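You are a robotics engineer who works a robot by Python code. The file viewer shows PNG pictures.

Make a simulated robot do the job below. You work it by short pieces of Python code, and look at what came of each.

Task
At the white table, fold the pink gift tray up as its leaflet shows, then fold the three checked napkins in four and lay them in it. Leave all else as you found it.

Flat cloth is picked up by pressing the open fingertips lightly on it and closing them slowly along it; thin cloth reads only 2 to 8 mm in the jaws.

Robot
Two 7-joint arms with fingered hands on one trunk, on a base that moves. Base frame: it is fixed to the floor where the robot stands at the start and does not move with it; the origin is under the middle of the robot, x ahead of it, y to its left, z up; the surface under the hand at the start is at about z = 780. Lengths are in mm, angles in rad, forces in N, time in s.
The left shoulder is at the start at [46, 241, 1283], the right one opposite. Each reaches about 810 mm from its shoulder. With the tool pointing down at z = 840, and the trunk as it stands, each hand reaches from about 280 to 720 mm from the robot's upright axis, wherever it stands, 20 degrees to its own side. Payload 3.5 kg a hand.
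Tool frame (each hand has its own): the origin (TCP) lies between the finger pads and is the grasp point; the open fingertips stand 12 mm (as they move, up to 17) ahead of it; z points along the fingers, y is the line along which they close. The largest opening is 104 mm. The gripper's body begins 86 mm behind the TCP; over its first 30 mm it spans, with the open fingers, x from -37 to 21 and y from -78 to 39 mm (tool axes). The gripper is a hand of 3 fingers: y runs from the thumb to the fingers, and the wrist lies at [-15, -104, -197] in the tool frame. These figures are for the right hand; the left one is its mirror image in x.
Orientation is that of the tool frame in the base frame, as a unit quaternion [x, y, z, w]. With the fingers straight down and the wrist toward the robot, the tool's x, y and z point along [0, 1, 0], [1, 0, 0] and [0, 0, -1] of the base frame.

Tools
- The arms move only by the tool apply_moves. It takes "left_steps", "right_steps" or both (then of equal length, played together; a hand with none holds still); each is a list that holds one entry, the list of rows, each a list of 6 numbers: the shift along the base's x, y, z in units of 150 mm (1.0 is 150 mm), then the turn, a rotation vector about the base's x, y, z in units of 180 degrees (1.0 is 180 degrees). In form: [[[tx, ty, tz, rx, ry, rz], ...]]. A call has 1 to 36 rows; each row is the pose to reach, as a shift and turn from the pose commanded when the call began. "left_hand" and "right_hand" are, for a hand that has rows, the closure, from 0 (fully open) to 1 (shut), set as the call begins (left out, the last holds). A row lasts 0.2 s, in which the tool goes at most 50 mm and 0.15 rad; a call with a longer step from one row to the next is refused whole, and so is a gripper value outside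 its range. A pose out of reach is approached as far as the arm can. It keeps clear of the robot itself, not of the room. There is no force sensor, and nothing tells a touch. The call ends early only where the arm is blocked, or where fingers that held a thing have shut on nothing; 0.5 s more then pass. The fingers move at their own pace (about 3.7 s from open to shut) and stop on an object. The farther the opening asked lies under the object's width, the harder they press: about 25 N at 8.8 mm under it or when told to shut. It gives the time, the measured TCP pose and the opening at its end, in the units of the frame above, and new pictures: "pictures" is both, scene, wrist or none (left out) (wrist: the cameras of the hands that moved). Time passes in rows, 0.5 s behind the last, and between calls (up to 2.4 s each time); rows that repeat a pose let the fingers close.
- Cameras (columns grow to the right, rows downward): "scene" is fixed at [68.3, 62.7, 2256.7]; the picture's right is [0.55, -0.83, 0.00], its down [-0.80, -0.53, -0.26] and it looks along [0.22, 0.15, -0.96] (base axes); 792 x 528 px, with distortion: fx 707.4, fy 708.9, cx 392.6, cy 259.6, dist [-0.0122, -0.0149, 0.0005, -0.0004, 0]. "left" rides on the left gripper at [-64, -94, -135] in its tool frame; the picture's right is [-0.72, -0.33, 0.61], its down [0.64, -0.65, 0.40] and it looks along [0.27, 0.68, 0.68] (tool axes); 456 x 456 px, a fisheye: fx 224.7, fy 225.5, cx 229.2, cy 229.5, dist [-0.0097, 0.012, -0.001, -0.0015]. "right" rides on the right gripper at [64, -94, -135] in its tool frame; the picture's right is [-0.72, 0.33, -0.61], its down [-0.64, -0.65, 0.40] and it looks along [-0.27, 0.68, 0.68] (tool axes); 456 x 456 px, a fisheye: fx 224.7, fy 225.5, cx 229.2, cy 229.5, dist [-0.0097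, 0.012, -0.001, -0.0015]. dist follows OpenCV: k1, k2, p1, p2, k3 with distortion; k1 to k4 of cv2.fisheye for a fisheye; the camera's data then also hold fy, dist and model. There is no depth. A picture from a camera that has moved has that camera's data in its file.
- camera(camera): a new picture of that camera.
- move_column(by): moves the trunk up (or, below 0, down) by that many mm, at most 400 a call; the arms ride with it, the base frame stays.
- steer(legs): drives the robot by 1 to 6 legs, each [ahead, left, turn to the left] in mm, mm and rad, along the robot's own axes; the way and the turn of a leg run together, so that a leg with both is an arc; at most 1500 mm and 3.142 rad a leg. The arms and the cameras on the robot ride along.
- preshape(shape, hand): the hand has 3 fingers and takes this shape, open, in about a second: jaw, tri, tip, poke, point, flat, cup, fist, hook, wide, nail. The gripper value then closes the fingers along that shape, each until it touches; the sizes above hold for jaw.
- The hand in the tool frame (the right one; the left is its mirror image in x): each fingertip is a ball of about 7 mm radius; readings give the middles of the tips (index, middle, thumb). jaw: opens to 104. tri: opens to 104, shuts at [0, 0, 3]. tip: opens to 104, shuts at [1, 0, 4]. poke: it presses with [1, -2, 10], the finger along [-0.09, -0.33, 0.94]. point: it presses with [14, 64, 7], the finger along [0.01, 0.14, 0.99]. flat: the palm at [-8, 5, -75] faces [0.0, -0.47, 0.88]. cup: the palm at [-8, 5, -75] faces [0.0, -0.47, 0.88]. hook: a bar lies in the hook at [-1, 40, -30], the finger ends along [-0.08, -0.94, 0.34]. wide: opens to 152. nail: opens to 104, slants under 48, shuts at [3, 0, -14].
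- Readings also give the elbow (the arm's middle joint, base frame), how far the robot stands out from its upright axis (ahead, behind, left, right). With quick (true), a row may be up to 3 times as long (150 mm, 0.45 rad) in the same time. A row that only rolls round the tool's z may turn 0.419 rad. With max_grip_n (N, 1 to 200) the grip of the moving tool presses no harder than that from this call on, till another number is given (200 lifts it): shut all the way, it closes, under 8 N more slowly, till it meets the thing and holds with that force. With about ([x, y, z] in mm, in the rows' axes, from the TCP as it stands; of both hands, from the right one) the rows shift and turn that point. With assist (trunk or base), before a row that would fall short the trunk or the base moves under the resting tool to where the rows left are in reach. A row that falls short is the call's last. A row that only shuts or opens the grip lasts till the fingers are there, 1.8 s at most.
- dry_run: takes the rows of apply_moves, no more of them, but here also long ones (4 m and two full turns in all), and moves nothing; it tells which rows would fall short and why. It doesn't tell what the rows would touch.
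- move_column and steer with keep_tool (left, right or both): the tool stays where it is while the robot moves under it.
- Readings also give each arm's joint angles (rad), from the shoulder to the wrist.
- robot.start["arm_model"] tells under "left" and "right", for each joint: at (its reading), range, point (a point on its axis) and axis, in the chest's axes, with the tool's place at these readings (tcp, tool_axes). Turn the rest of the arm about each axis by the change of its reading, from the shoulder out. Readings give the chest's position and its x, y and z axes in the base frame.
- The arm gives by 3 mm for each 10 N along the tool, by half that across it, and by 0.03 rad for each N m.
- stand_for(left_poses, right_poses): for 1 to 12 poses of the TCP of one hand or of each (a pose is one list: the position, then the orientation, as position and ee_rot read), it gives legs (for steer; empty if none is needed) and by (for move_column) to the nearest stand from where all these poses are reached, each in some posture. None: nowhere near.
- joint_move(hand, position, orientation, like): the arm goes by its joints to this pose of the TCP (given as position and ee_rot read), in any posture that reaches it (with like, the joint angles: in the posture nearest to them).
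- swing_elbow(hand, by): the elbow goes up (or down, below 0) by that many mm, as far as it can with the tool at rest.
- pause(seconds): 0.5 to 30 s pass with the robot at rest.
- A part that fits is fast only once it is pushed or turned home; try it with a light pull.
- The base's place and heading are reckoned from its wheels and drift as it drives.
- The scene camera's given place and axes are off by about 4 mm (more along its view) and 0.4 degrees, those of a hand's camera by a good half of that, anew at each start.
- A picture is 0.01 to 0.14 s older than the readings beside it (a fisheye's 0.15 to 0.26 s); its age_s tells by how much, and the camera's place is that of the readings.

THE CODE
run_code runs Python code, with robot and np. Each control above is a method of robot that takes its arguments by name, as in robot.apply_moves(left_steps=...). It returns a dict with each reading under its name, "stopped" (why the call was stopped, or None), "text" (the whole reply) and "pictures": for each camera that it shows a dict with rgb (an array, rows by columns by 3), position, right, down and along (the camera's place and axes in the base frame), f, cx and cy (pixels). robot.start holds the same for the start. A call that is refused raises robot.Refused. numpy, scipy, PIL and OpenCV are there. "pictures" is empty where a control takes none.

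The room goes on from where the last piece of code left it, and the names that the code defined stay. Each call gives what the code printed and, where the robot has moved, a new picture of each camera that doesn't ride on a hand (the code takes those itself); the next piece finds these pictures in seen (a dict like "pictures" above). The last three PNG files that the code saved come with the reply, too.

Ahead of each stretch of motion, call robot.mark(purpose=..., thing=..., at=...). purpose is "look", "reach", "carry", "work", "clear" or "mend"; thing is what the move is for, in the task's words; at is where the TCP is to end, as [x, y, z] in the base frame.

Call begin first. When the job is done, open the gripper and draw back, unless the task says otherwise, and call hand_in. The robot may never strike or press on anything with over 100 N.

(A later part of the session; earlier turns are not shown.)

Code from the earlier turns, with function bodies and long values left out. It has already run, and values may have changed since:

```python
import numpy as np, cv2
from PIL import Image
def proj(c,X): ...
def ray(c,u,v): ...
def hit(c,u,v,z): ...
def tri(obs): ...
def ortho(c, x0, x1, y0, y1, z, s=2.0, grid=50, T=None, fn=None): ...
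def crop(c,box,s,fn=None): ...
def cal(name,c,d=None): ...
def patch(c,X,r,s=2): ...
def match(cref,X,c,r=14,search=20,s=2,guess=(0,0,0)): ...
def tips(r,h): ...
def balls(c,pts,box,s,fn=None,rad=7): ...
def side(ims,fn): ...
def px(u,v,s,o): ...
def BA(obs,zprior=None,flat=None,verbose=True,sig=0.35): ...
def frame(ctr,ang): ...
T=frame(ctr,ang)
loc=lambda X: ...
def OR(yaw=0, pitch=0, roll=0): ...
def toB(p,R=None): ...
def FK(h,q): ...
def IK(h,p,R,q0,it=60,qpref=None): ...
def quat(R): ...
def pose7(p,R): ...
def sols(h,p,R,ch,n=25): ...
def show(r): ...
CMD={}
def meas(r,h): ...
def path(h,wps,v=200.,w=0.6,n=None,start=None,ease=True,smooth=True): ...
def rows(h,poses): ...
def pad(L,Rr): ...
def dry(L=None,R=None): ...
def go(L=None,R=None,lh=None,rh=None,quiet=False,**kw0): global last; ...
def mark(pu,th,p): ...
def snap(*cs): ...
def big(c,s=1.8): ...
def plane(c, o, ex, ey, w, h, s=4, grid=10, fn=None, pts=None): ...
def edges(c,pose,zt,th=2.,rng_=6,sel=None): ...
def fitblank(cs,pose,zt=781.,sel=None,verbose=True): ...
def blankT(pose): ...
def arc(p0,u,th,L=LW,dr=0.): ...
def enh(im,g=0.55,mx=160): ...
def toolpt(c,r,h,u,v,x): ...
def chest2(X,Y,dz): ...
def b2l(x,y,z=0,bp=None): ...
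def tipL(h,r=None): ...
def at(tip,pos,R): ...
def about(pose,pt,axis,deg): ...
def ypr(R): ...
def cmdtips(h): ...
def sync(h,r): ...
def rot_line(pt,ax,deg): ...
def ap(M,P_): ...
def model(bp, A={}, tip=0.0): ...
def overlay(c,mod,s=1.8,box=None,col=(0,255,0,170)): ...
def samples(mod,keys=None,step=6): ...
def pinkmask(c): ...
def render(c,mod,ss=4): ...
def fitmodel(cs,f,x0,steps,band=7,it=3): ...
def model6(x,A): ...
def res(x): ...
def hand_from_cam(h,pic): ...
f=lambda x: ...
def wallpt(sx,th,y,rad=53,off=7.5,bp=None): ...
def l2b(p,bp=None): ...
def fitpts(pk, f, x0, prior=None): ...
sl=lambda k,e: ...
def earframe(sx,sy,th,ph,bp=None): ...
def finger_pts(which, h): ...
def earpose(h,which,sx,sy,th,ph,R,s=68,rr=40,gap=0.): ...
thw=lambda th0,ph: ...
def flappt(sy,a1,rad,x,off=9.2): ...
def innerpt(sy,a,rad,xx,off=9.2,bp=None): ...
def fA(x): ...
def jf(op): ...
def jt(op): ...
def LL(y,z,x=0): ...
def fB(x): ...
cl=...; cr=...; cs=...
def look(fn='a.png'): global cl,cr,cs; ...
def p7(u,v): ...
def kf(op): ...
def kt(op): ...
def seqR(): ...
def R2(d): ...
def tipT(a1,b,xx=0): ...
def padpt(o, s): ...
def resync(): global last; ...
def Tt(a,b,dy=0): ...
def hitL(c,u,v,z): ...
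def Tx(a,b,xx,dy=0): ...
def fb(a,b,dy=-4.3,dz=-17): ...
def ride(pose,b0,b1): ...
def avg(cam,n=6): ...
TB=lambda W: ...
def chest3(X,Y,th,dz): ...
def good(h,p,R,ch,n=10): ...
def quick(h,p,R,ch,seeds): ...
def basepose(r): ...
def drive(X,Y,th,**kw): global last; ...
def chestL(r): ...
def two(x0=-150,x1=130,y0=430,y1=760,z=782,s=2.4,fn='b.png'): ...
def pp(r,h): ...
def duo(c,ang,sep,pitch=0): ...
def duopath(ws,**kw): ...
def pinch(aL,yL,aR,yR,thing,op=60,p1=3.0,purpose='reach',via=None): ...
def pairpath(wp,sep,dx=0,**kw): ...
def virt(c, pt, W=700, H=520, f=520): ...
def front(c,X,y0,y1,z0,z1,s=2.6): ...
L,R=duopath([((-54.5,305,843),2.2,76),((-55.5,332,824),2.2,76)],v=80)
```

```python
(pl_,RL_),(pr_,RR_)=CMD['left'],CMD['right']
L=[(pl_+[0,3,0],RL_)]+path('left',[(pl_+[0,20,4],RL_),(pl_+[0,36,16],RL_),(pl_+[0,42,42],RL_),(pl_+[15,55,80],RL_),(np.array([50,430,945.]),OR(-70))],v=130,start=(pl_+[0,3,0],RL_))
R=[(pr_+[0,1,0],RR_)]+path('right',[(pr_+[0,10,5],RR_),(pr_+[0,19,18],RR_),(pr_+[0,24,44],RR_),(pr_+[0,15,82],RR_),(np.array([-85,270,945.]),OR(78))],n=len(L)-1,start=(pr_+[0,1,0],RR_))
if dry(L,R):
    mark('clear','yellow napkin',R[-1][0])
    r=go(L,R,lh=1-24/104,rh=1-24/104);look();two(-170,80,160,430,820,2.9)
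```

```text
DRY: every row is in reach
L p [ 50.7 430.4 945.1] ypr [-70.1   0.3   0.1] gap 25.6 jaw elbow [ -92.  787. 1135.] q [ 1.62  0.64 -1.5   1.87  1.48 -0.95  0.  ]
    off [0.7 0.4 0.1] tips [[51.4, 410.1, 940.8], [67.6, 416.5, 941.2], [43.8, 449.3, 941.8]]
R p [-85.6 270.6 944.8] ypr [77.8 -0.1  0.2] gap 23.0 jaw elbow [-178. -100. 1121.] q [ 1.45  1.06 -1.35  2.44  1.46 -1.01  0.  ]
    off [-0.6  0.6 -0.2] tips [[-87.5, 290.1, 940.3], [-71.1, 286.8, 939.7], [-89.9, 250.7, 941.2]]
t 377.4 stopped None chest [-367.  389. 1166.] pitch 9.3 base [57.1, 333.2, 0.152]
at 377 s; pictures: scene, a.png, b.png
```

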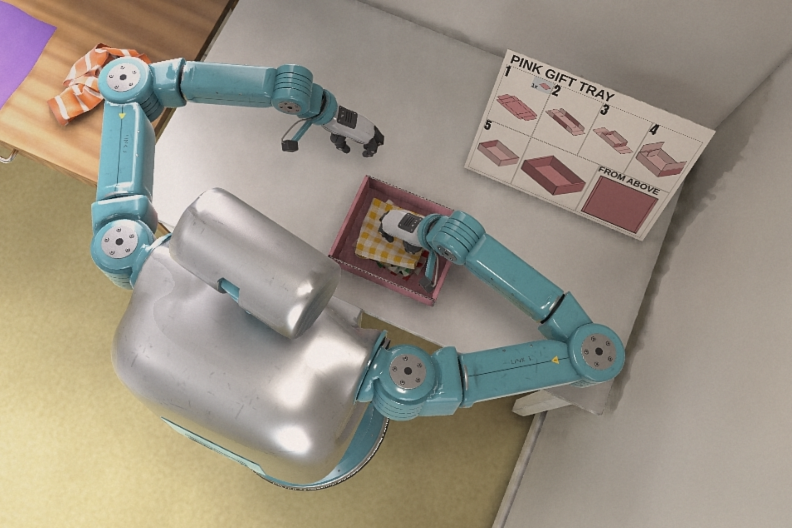

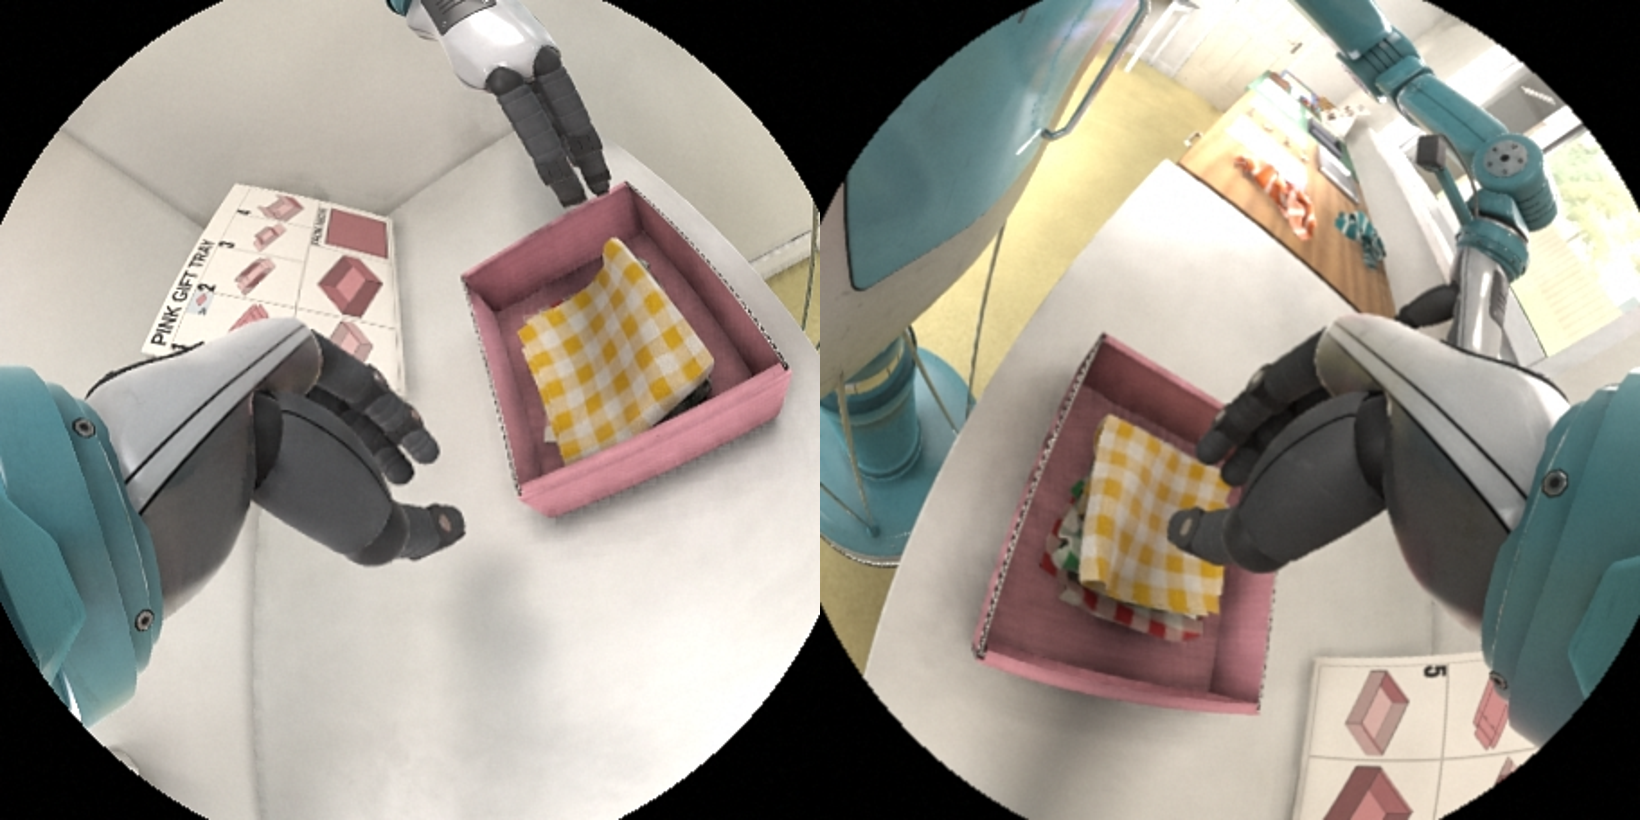

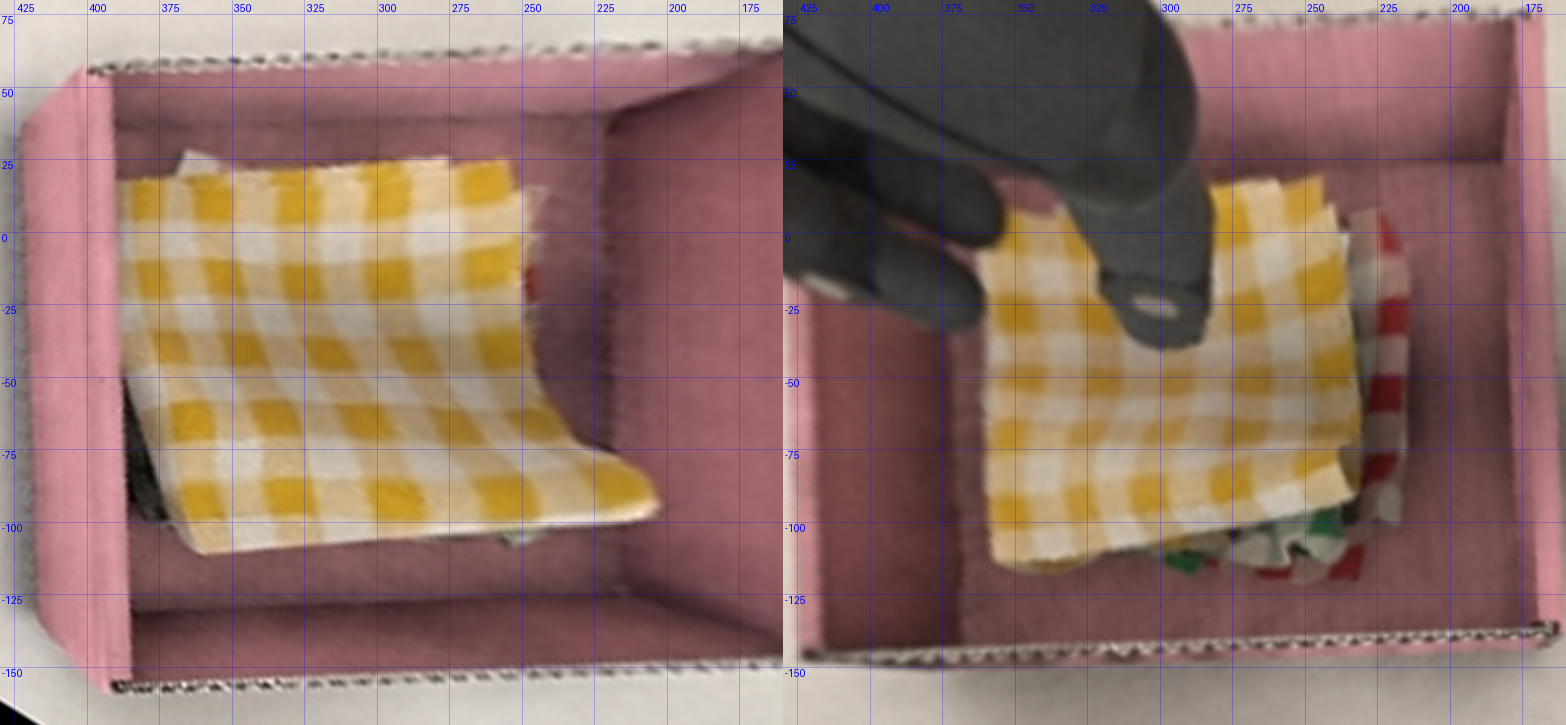

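```python
a=avg('left',5);b_=avg('right',5);s_=avg('scene',5)
side([crop(a,(270,120,410,270),5.4),crop(b_,(110,215,250,365),5.4)],'a.png')
crop(s_,(335,185,445,295),7,'b.png')
```

```text
at 377 s; pictures: a.png, b.png
```

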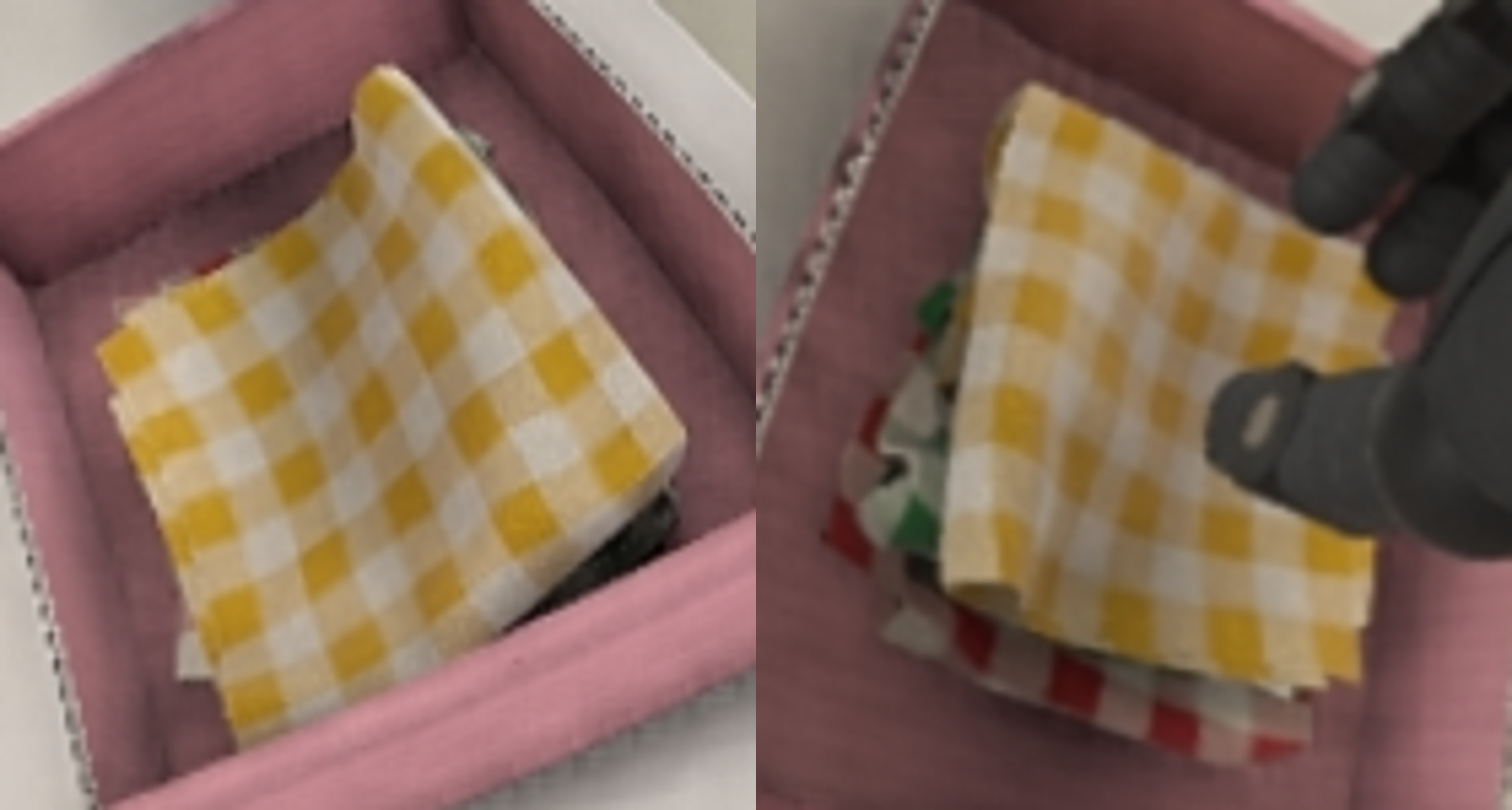

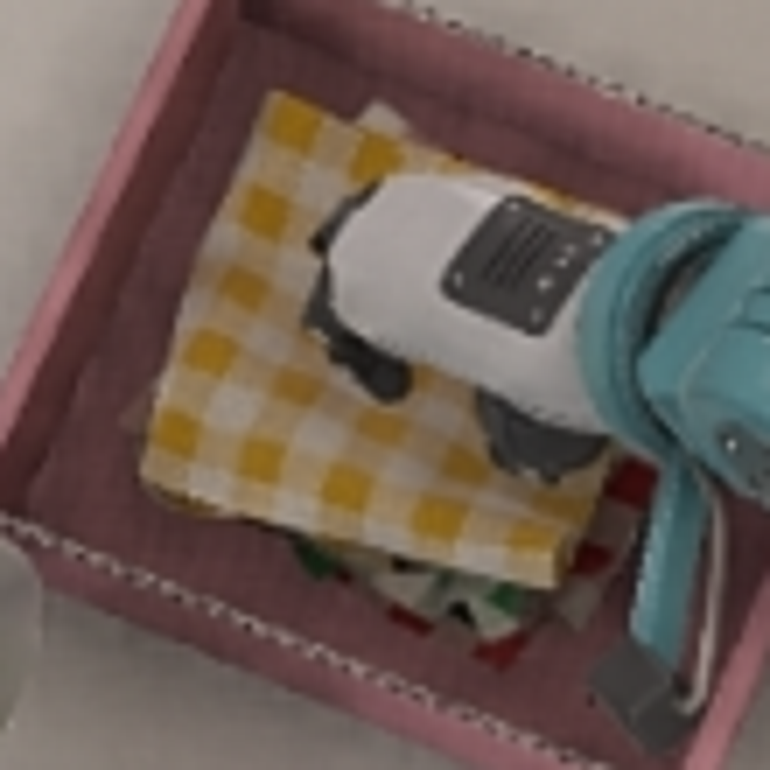

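```python
def TL(u,v): return (a,270+u/5.4-.4,120+v/5.4-.4)
def TR(u,v): return (b_,110+(u-756)/5.4-.4,215+v/5.4-.4)
for nm,l,r_ in [('near-right check',(383,100),(1000,560)),('2',(447,172),(1020,415)),('3',(510,262),(1042,305)),('4',(570,365),(1058,213)),('near-left check',(622,460),(1080,130)),('row2 left',(527,520),(1163,175)),('row2 right',(352,185),(1045,600)),('row3 right',(292,252),(1132,622)),('row4 right',(212,303),(1238,645)),('far right',(127,352),(1335,655))]:
    X,e=tri([TL(*l),TR(*r_)]);print(nm,loc(X).round(0),e)
```

```text
near-right check [-86. 239. 839.] [array([ 0.5, -0. ]), array([0.5, 0.4])]
2 [-90. 271. 836.] [array([ 0.6, -0. ]), array([0.6, 0.5])]
3 [-92. 301. 828.] [array([ 0., -0.]), array([0., 0.])]
4 [-94. 329. 818.] [array([-0.1,  0. ]), array([-0.1, -0.1])]
near-left check [-95. 357. 813.] [array([-0.1,  0. ]), array([-0., -0.])]
row2 left [-67. 359. 810.] [array([ 0.3, -0. ]), array([0.2, 0.2])]
row2 right [-66. 239. 816.] [array([-0.1, -0. ]), array([-0.1, -0.1])]
row3 right [-40. 244. 806.] [array([-0.2, -0. ]), array([-0.2, -0.2])]
row4 right [-10. 247. 806.] [array([-0.5, -0. ]), array([-0.5, -0.3])]
far right [ 19. 252. 808.] [array([0.2, 0. ]), array([0.2, 0.1])]
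at 377 s; pictures: none, as the robot has not moved
```

```python
pa=np.array([-85,262,813.]);Rp=OR(84,1)
R=path('right',[(pa+[0,0,45],Rp),(pa+[0,0,12],Rp)],v=140)+[(pa+[0,0,4],Rp),(pa,Rp)]
if dry(R=R):
    mark('work','napkins',pa)
    r=go(R=R)
    R=path('right',[(pa+[0,0,50],Rp),(np.array([-60,235,930.]),OR(72))],v=150)
    if dry(R=R):
        mark('clear','napkins',R[-1][0]);r=go(R=R)
    a=avg('left',5);b_=avg('right',5);s_=avg('scene',5)
    side([crop(a,(270,120,410,270),5.4),crop(b_,(90,185,250,355),4.75)],'a.png')
```

```text
DRY: every row is in reach
L p [ 50.6 430.3 945.2] ypr [-70.3   0.2  -0.1] gap 25.6 jaw elbow [ -91.  787. 1135.] q [ 1.62  0.64 -1.5   1.88  1.48 -0.96  0.  ]
    off [0.6 0.3 0.2] tips [[51.3, 410.0, 940.9], [67.5, 416.4, 941.3], [43.7, 449.3, 941.9]]
R p [-84.9 262.6 813.1] ypr [84.1  0.9  0.2] gap 23.0 jaw elbow [-191.  -95. 1069.] q [ 1.18  1.03 -1.54  2.23  1.28 -0.76 -0.33]
    off [0.1 0.6 0.1] tips [[-89.0, 281.9, 808.9], [-72.2, 280.4, 808.4], [-87.0, 242.5, 809.2]]
t 379.3 stopped None chest [-367.  389. 1165.] pitch 9.3 base [57.1, 333.2, 0.152]
DRY: every row is in reach
L p [ 50.5 430.2 945.2] ypr [-70.3   0.2  -0.1] gap 25.6 jaw elbow [ -91.  787. 1135.] q [ 1.62  0.64 -1.5   1.88  1.48 -0.96  0.  ]
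    off [0.5 0.2 0.2] tips [[51.2, 409.9, 940.9], [67.4, 416.3, 941.3], [43.6, 449.2, 941.9]]
R p [-59.8 235.7 930.4] ypr [71.9 -0.   0. ] gap 23.0 jaw elbow [-206. -118. 1120.] q [ 1.4   1.17 -1.34  2.38  1.46 -0.97 -0.07]
    off [0.2 0.7 0.4] tips [[-59.7, 255.4, 925.9], [-43.7, 250.3, 925.4], [-66.1, 216.5, 926.8]]
t 381.1 stopped None chest [-367.  389. 1165.] pitch 9.3 base [57.1, 333.2, 0.152]
at 381 s; pictures: scene, a.png
```

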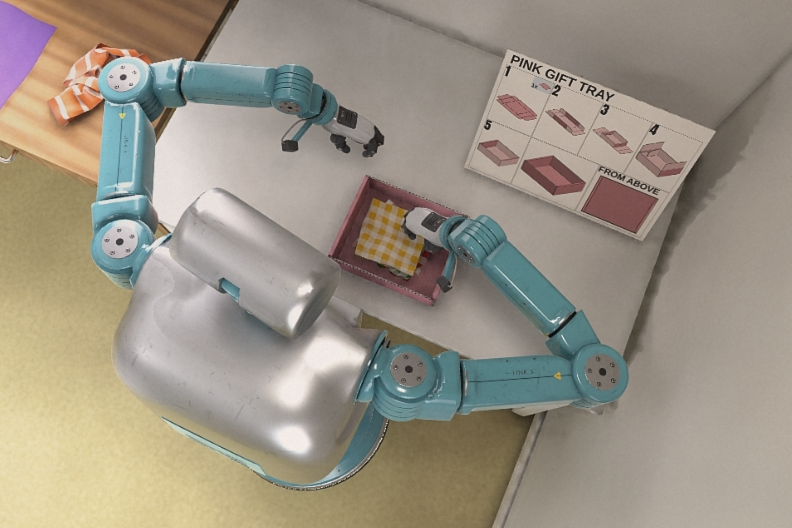

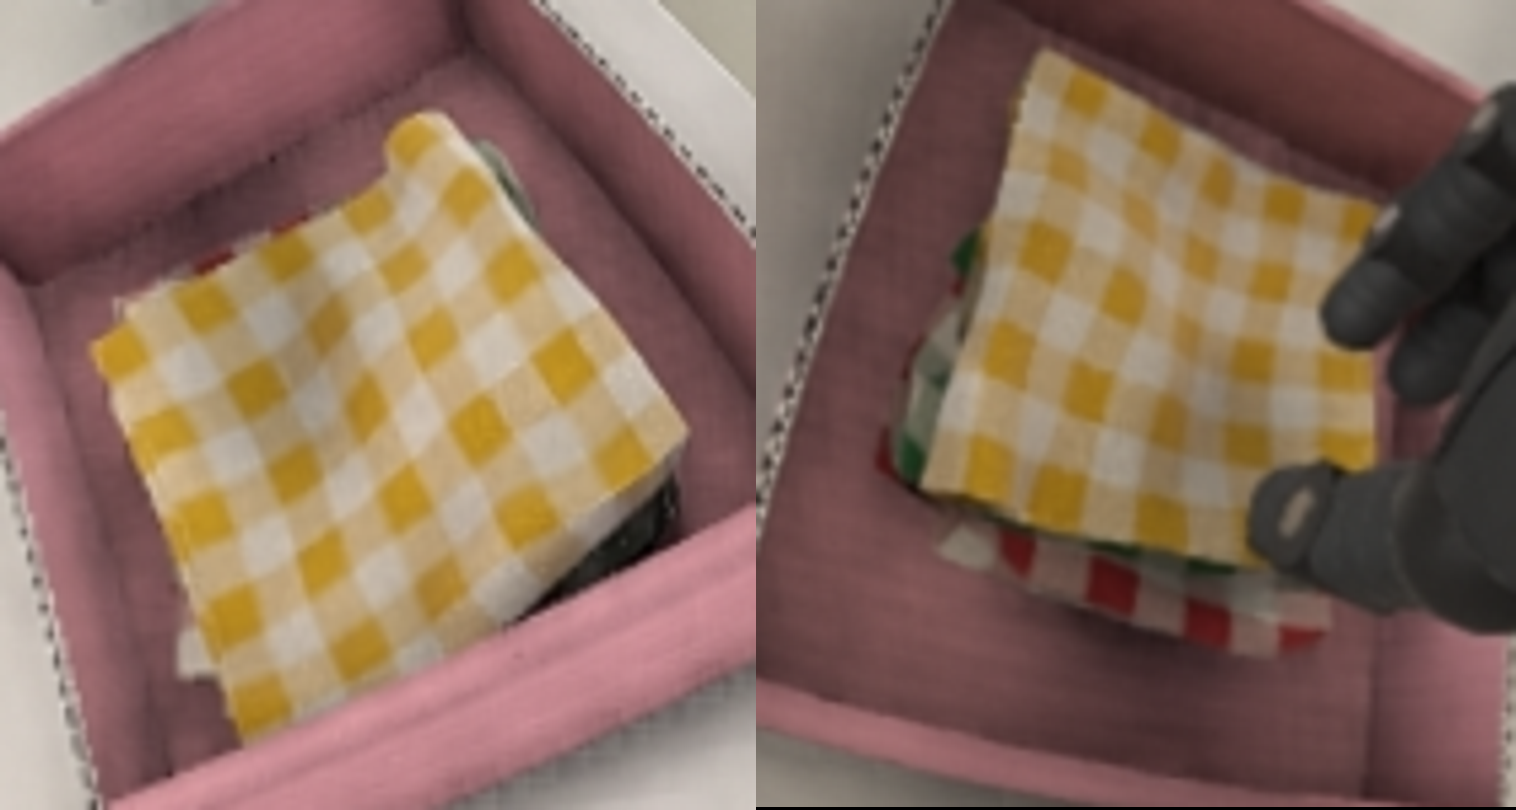

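```python
R=path('right',[(np.array([-15,205,1020.]),OR(62))],v=160)
L=path('left',[(np.array([30,520,1020.]),OR(-58))],n=len(R))
if dry(L,R):
    mark('clear','napkins',R[-1][0]);r=go(L,R,lh=0,rh=0)
look();s_=avg('scene',5)
st=robot.start['pictures']['scene']['rgb']
side([Image.fromarray(st),Image.fromarray(s_['rgb'])],'b.png')
two(-170,80,150,430,812,2.8,'c.png')
```

```text
DRY: every row is in reach
L p [  30.8  520.3 1020.2] ypr [-58.2  -0.   -0.1] gap 98.6 jaw elbow [-149.  857. 1174.] q [ 1.76  0.94 -1.42  2.09  1.58 -1.08  0.16]
    off [0.8 0.3 0.2] tips [[56.3, 467.0, 1016.8], [71.6, 475.6, 1015.9], [-0.4, 570.7, 1018.2]]
R p [ -14.8  206.3 1020.5] ypr [62.   0.1  0.2] gap 96.7 jaw elbow [-204. -119. 1155.] q [ 1.61  1.18 -1.22  2.24  1.69 -1.14 -0.  ]
    off [0.2 1.3 0.5] tips [[7.3, 260.4, 1017.3], [21.9, 253.9, 1016.6], [-43.1, 153.9, 1018.7]]
t 382.5 stopped None chest [-368.  389. 1166.] pitch 9.3 base [53.1, 329.0, 0.147]
at 386 s; pictures: scene, a.png, b.png, c.png
```

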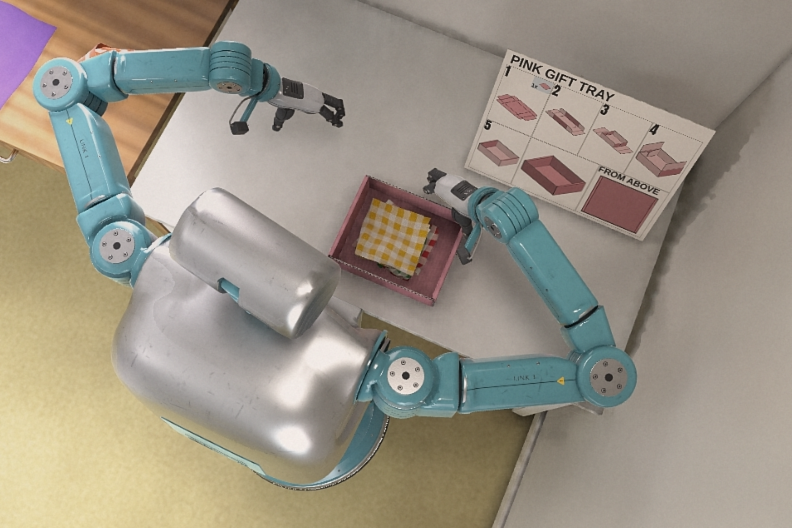

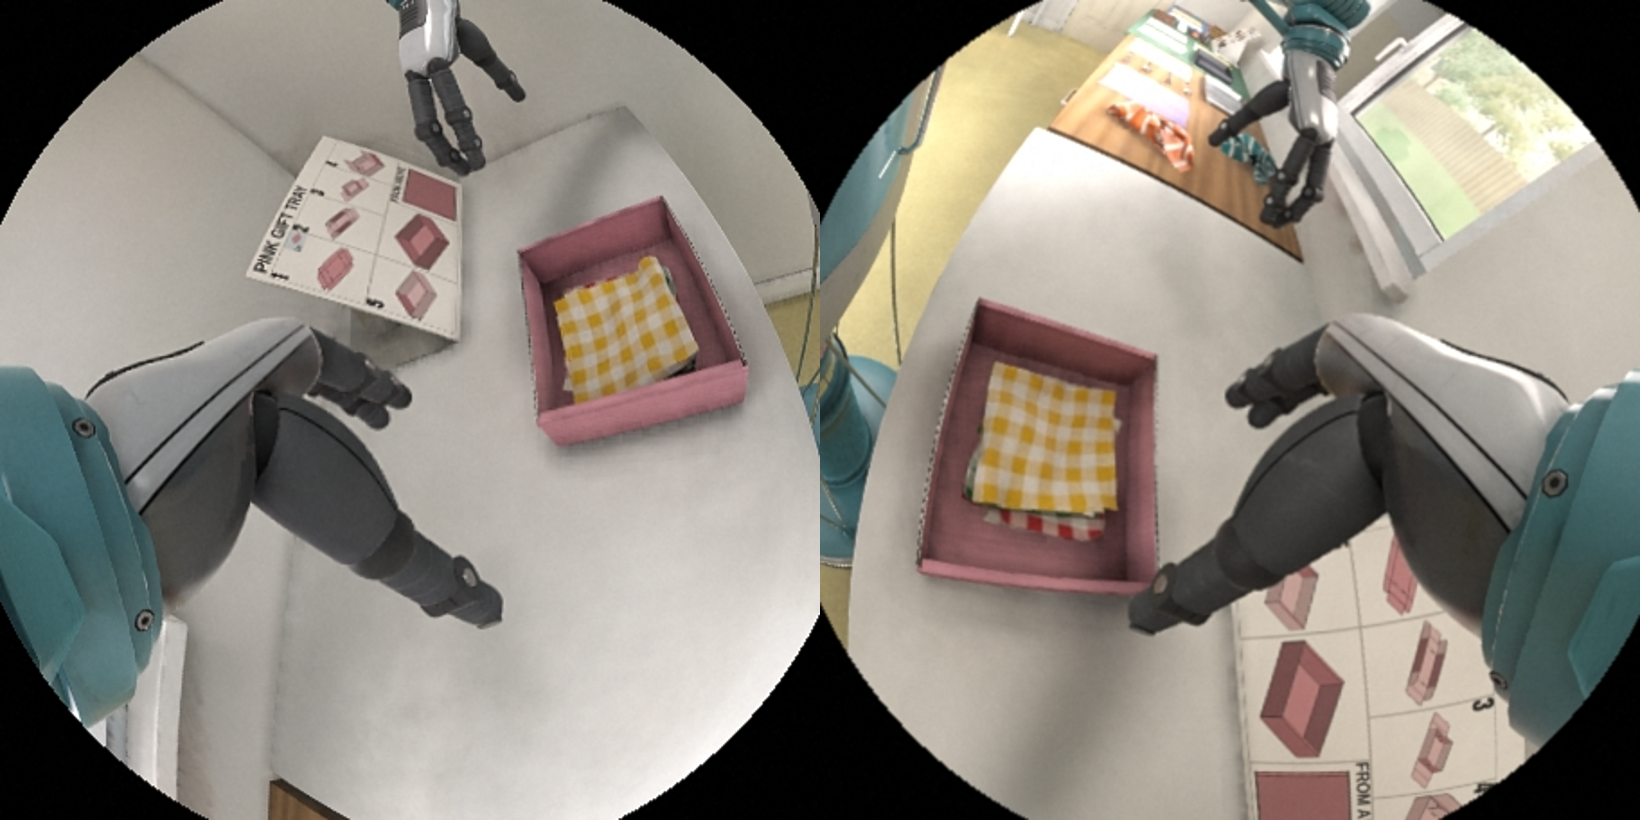

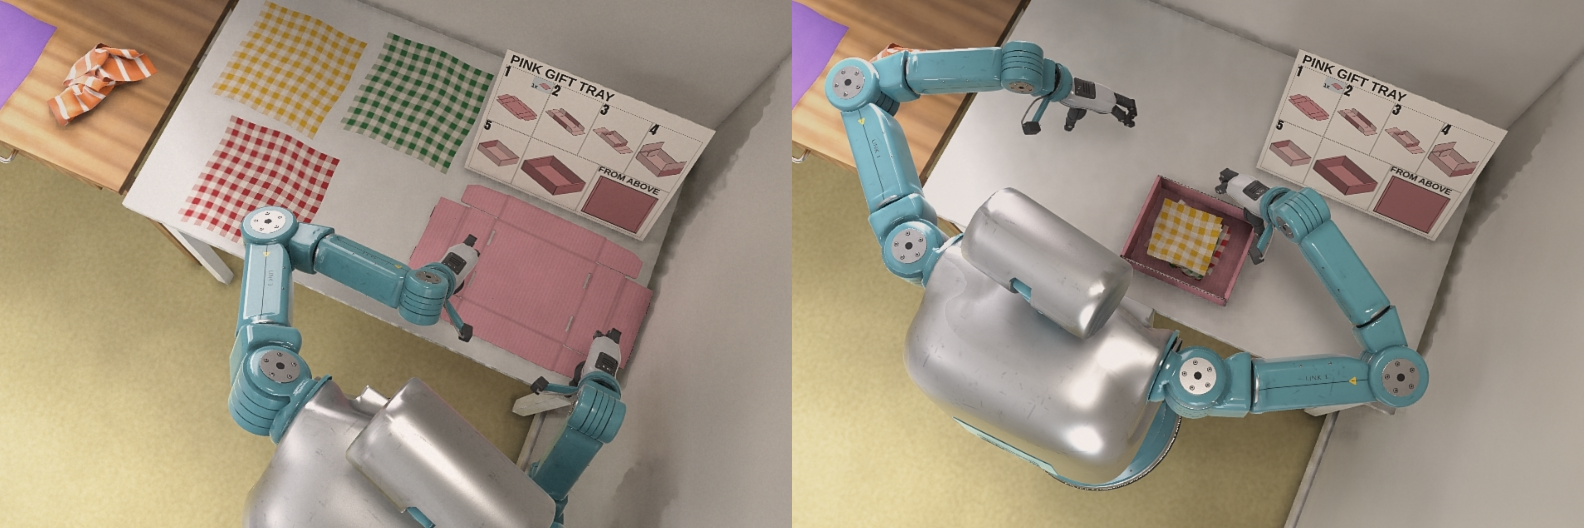

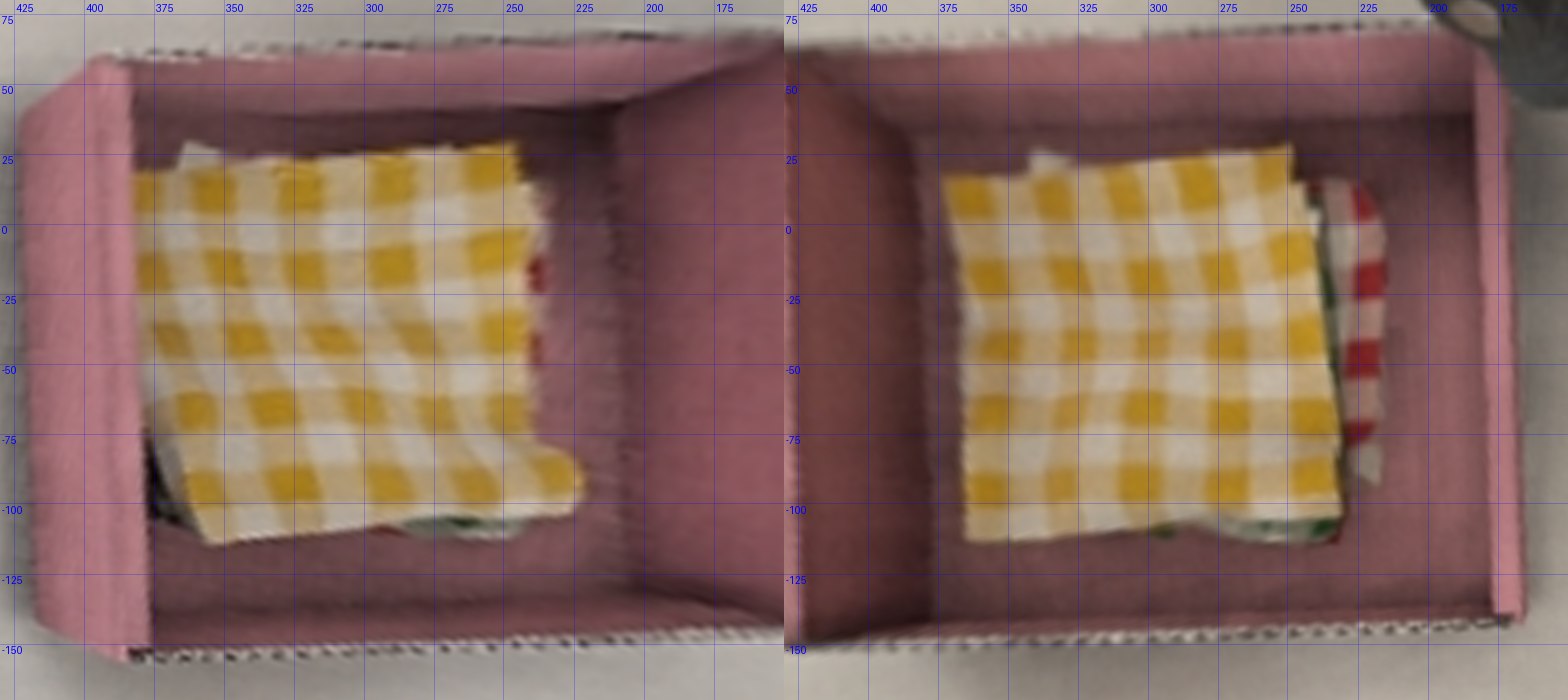

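Request:
hand_in()

```text
Handed in.
```

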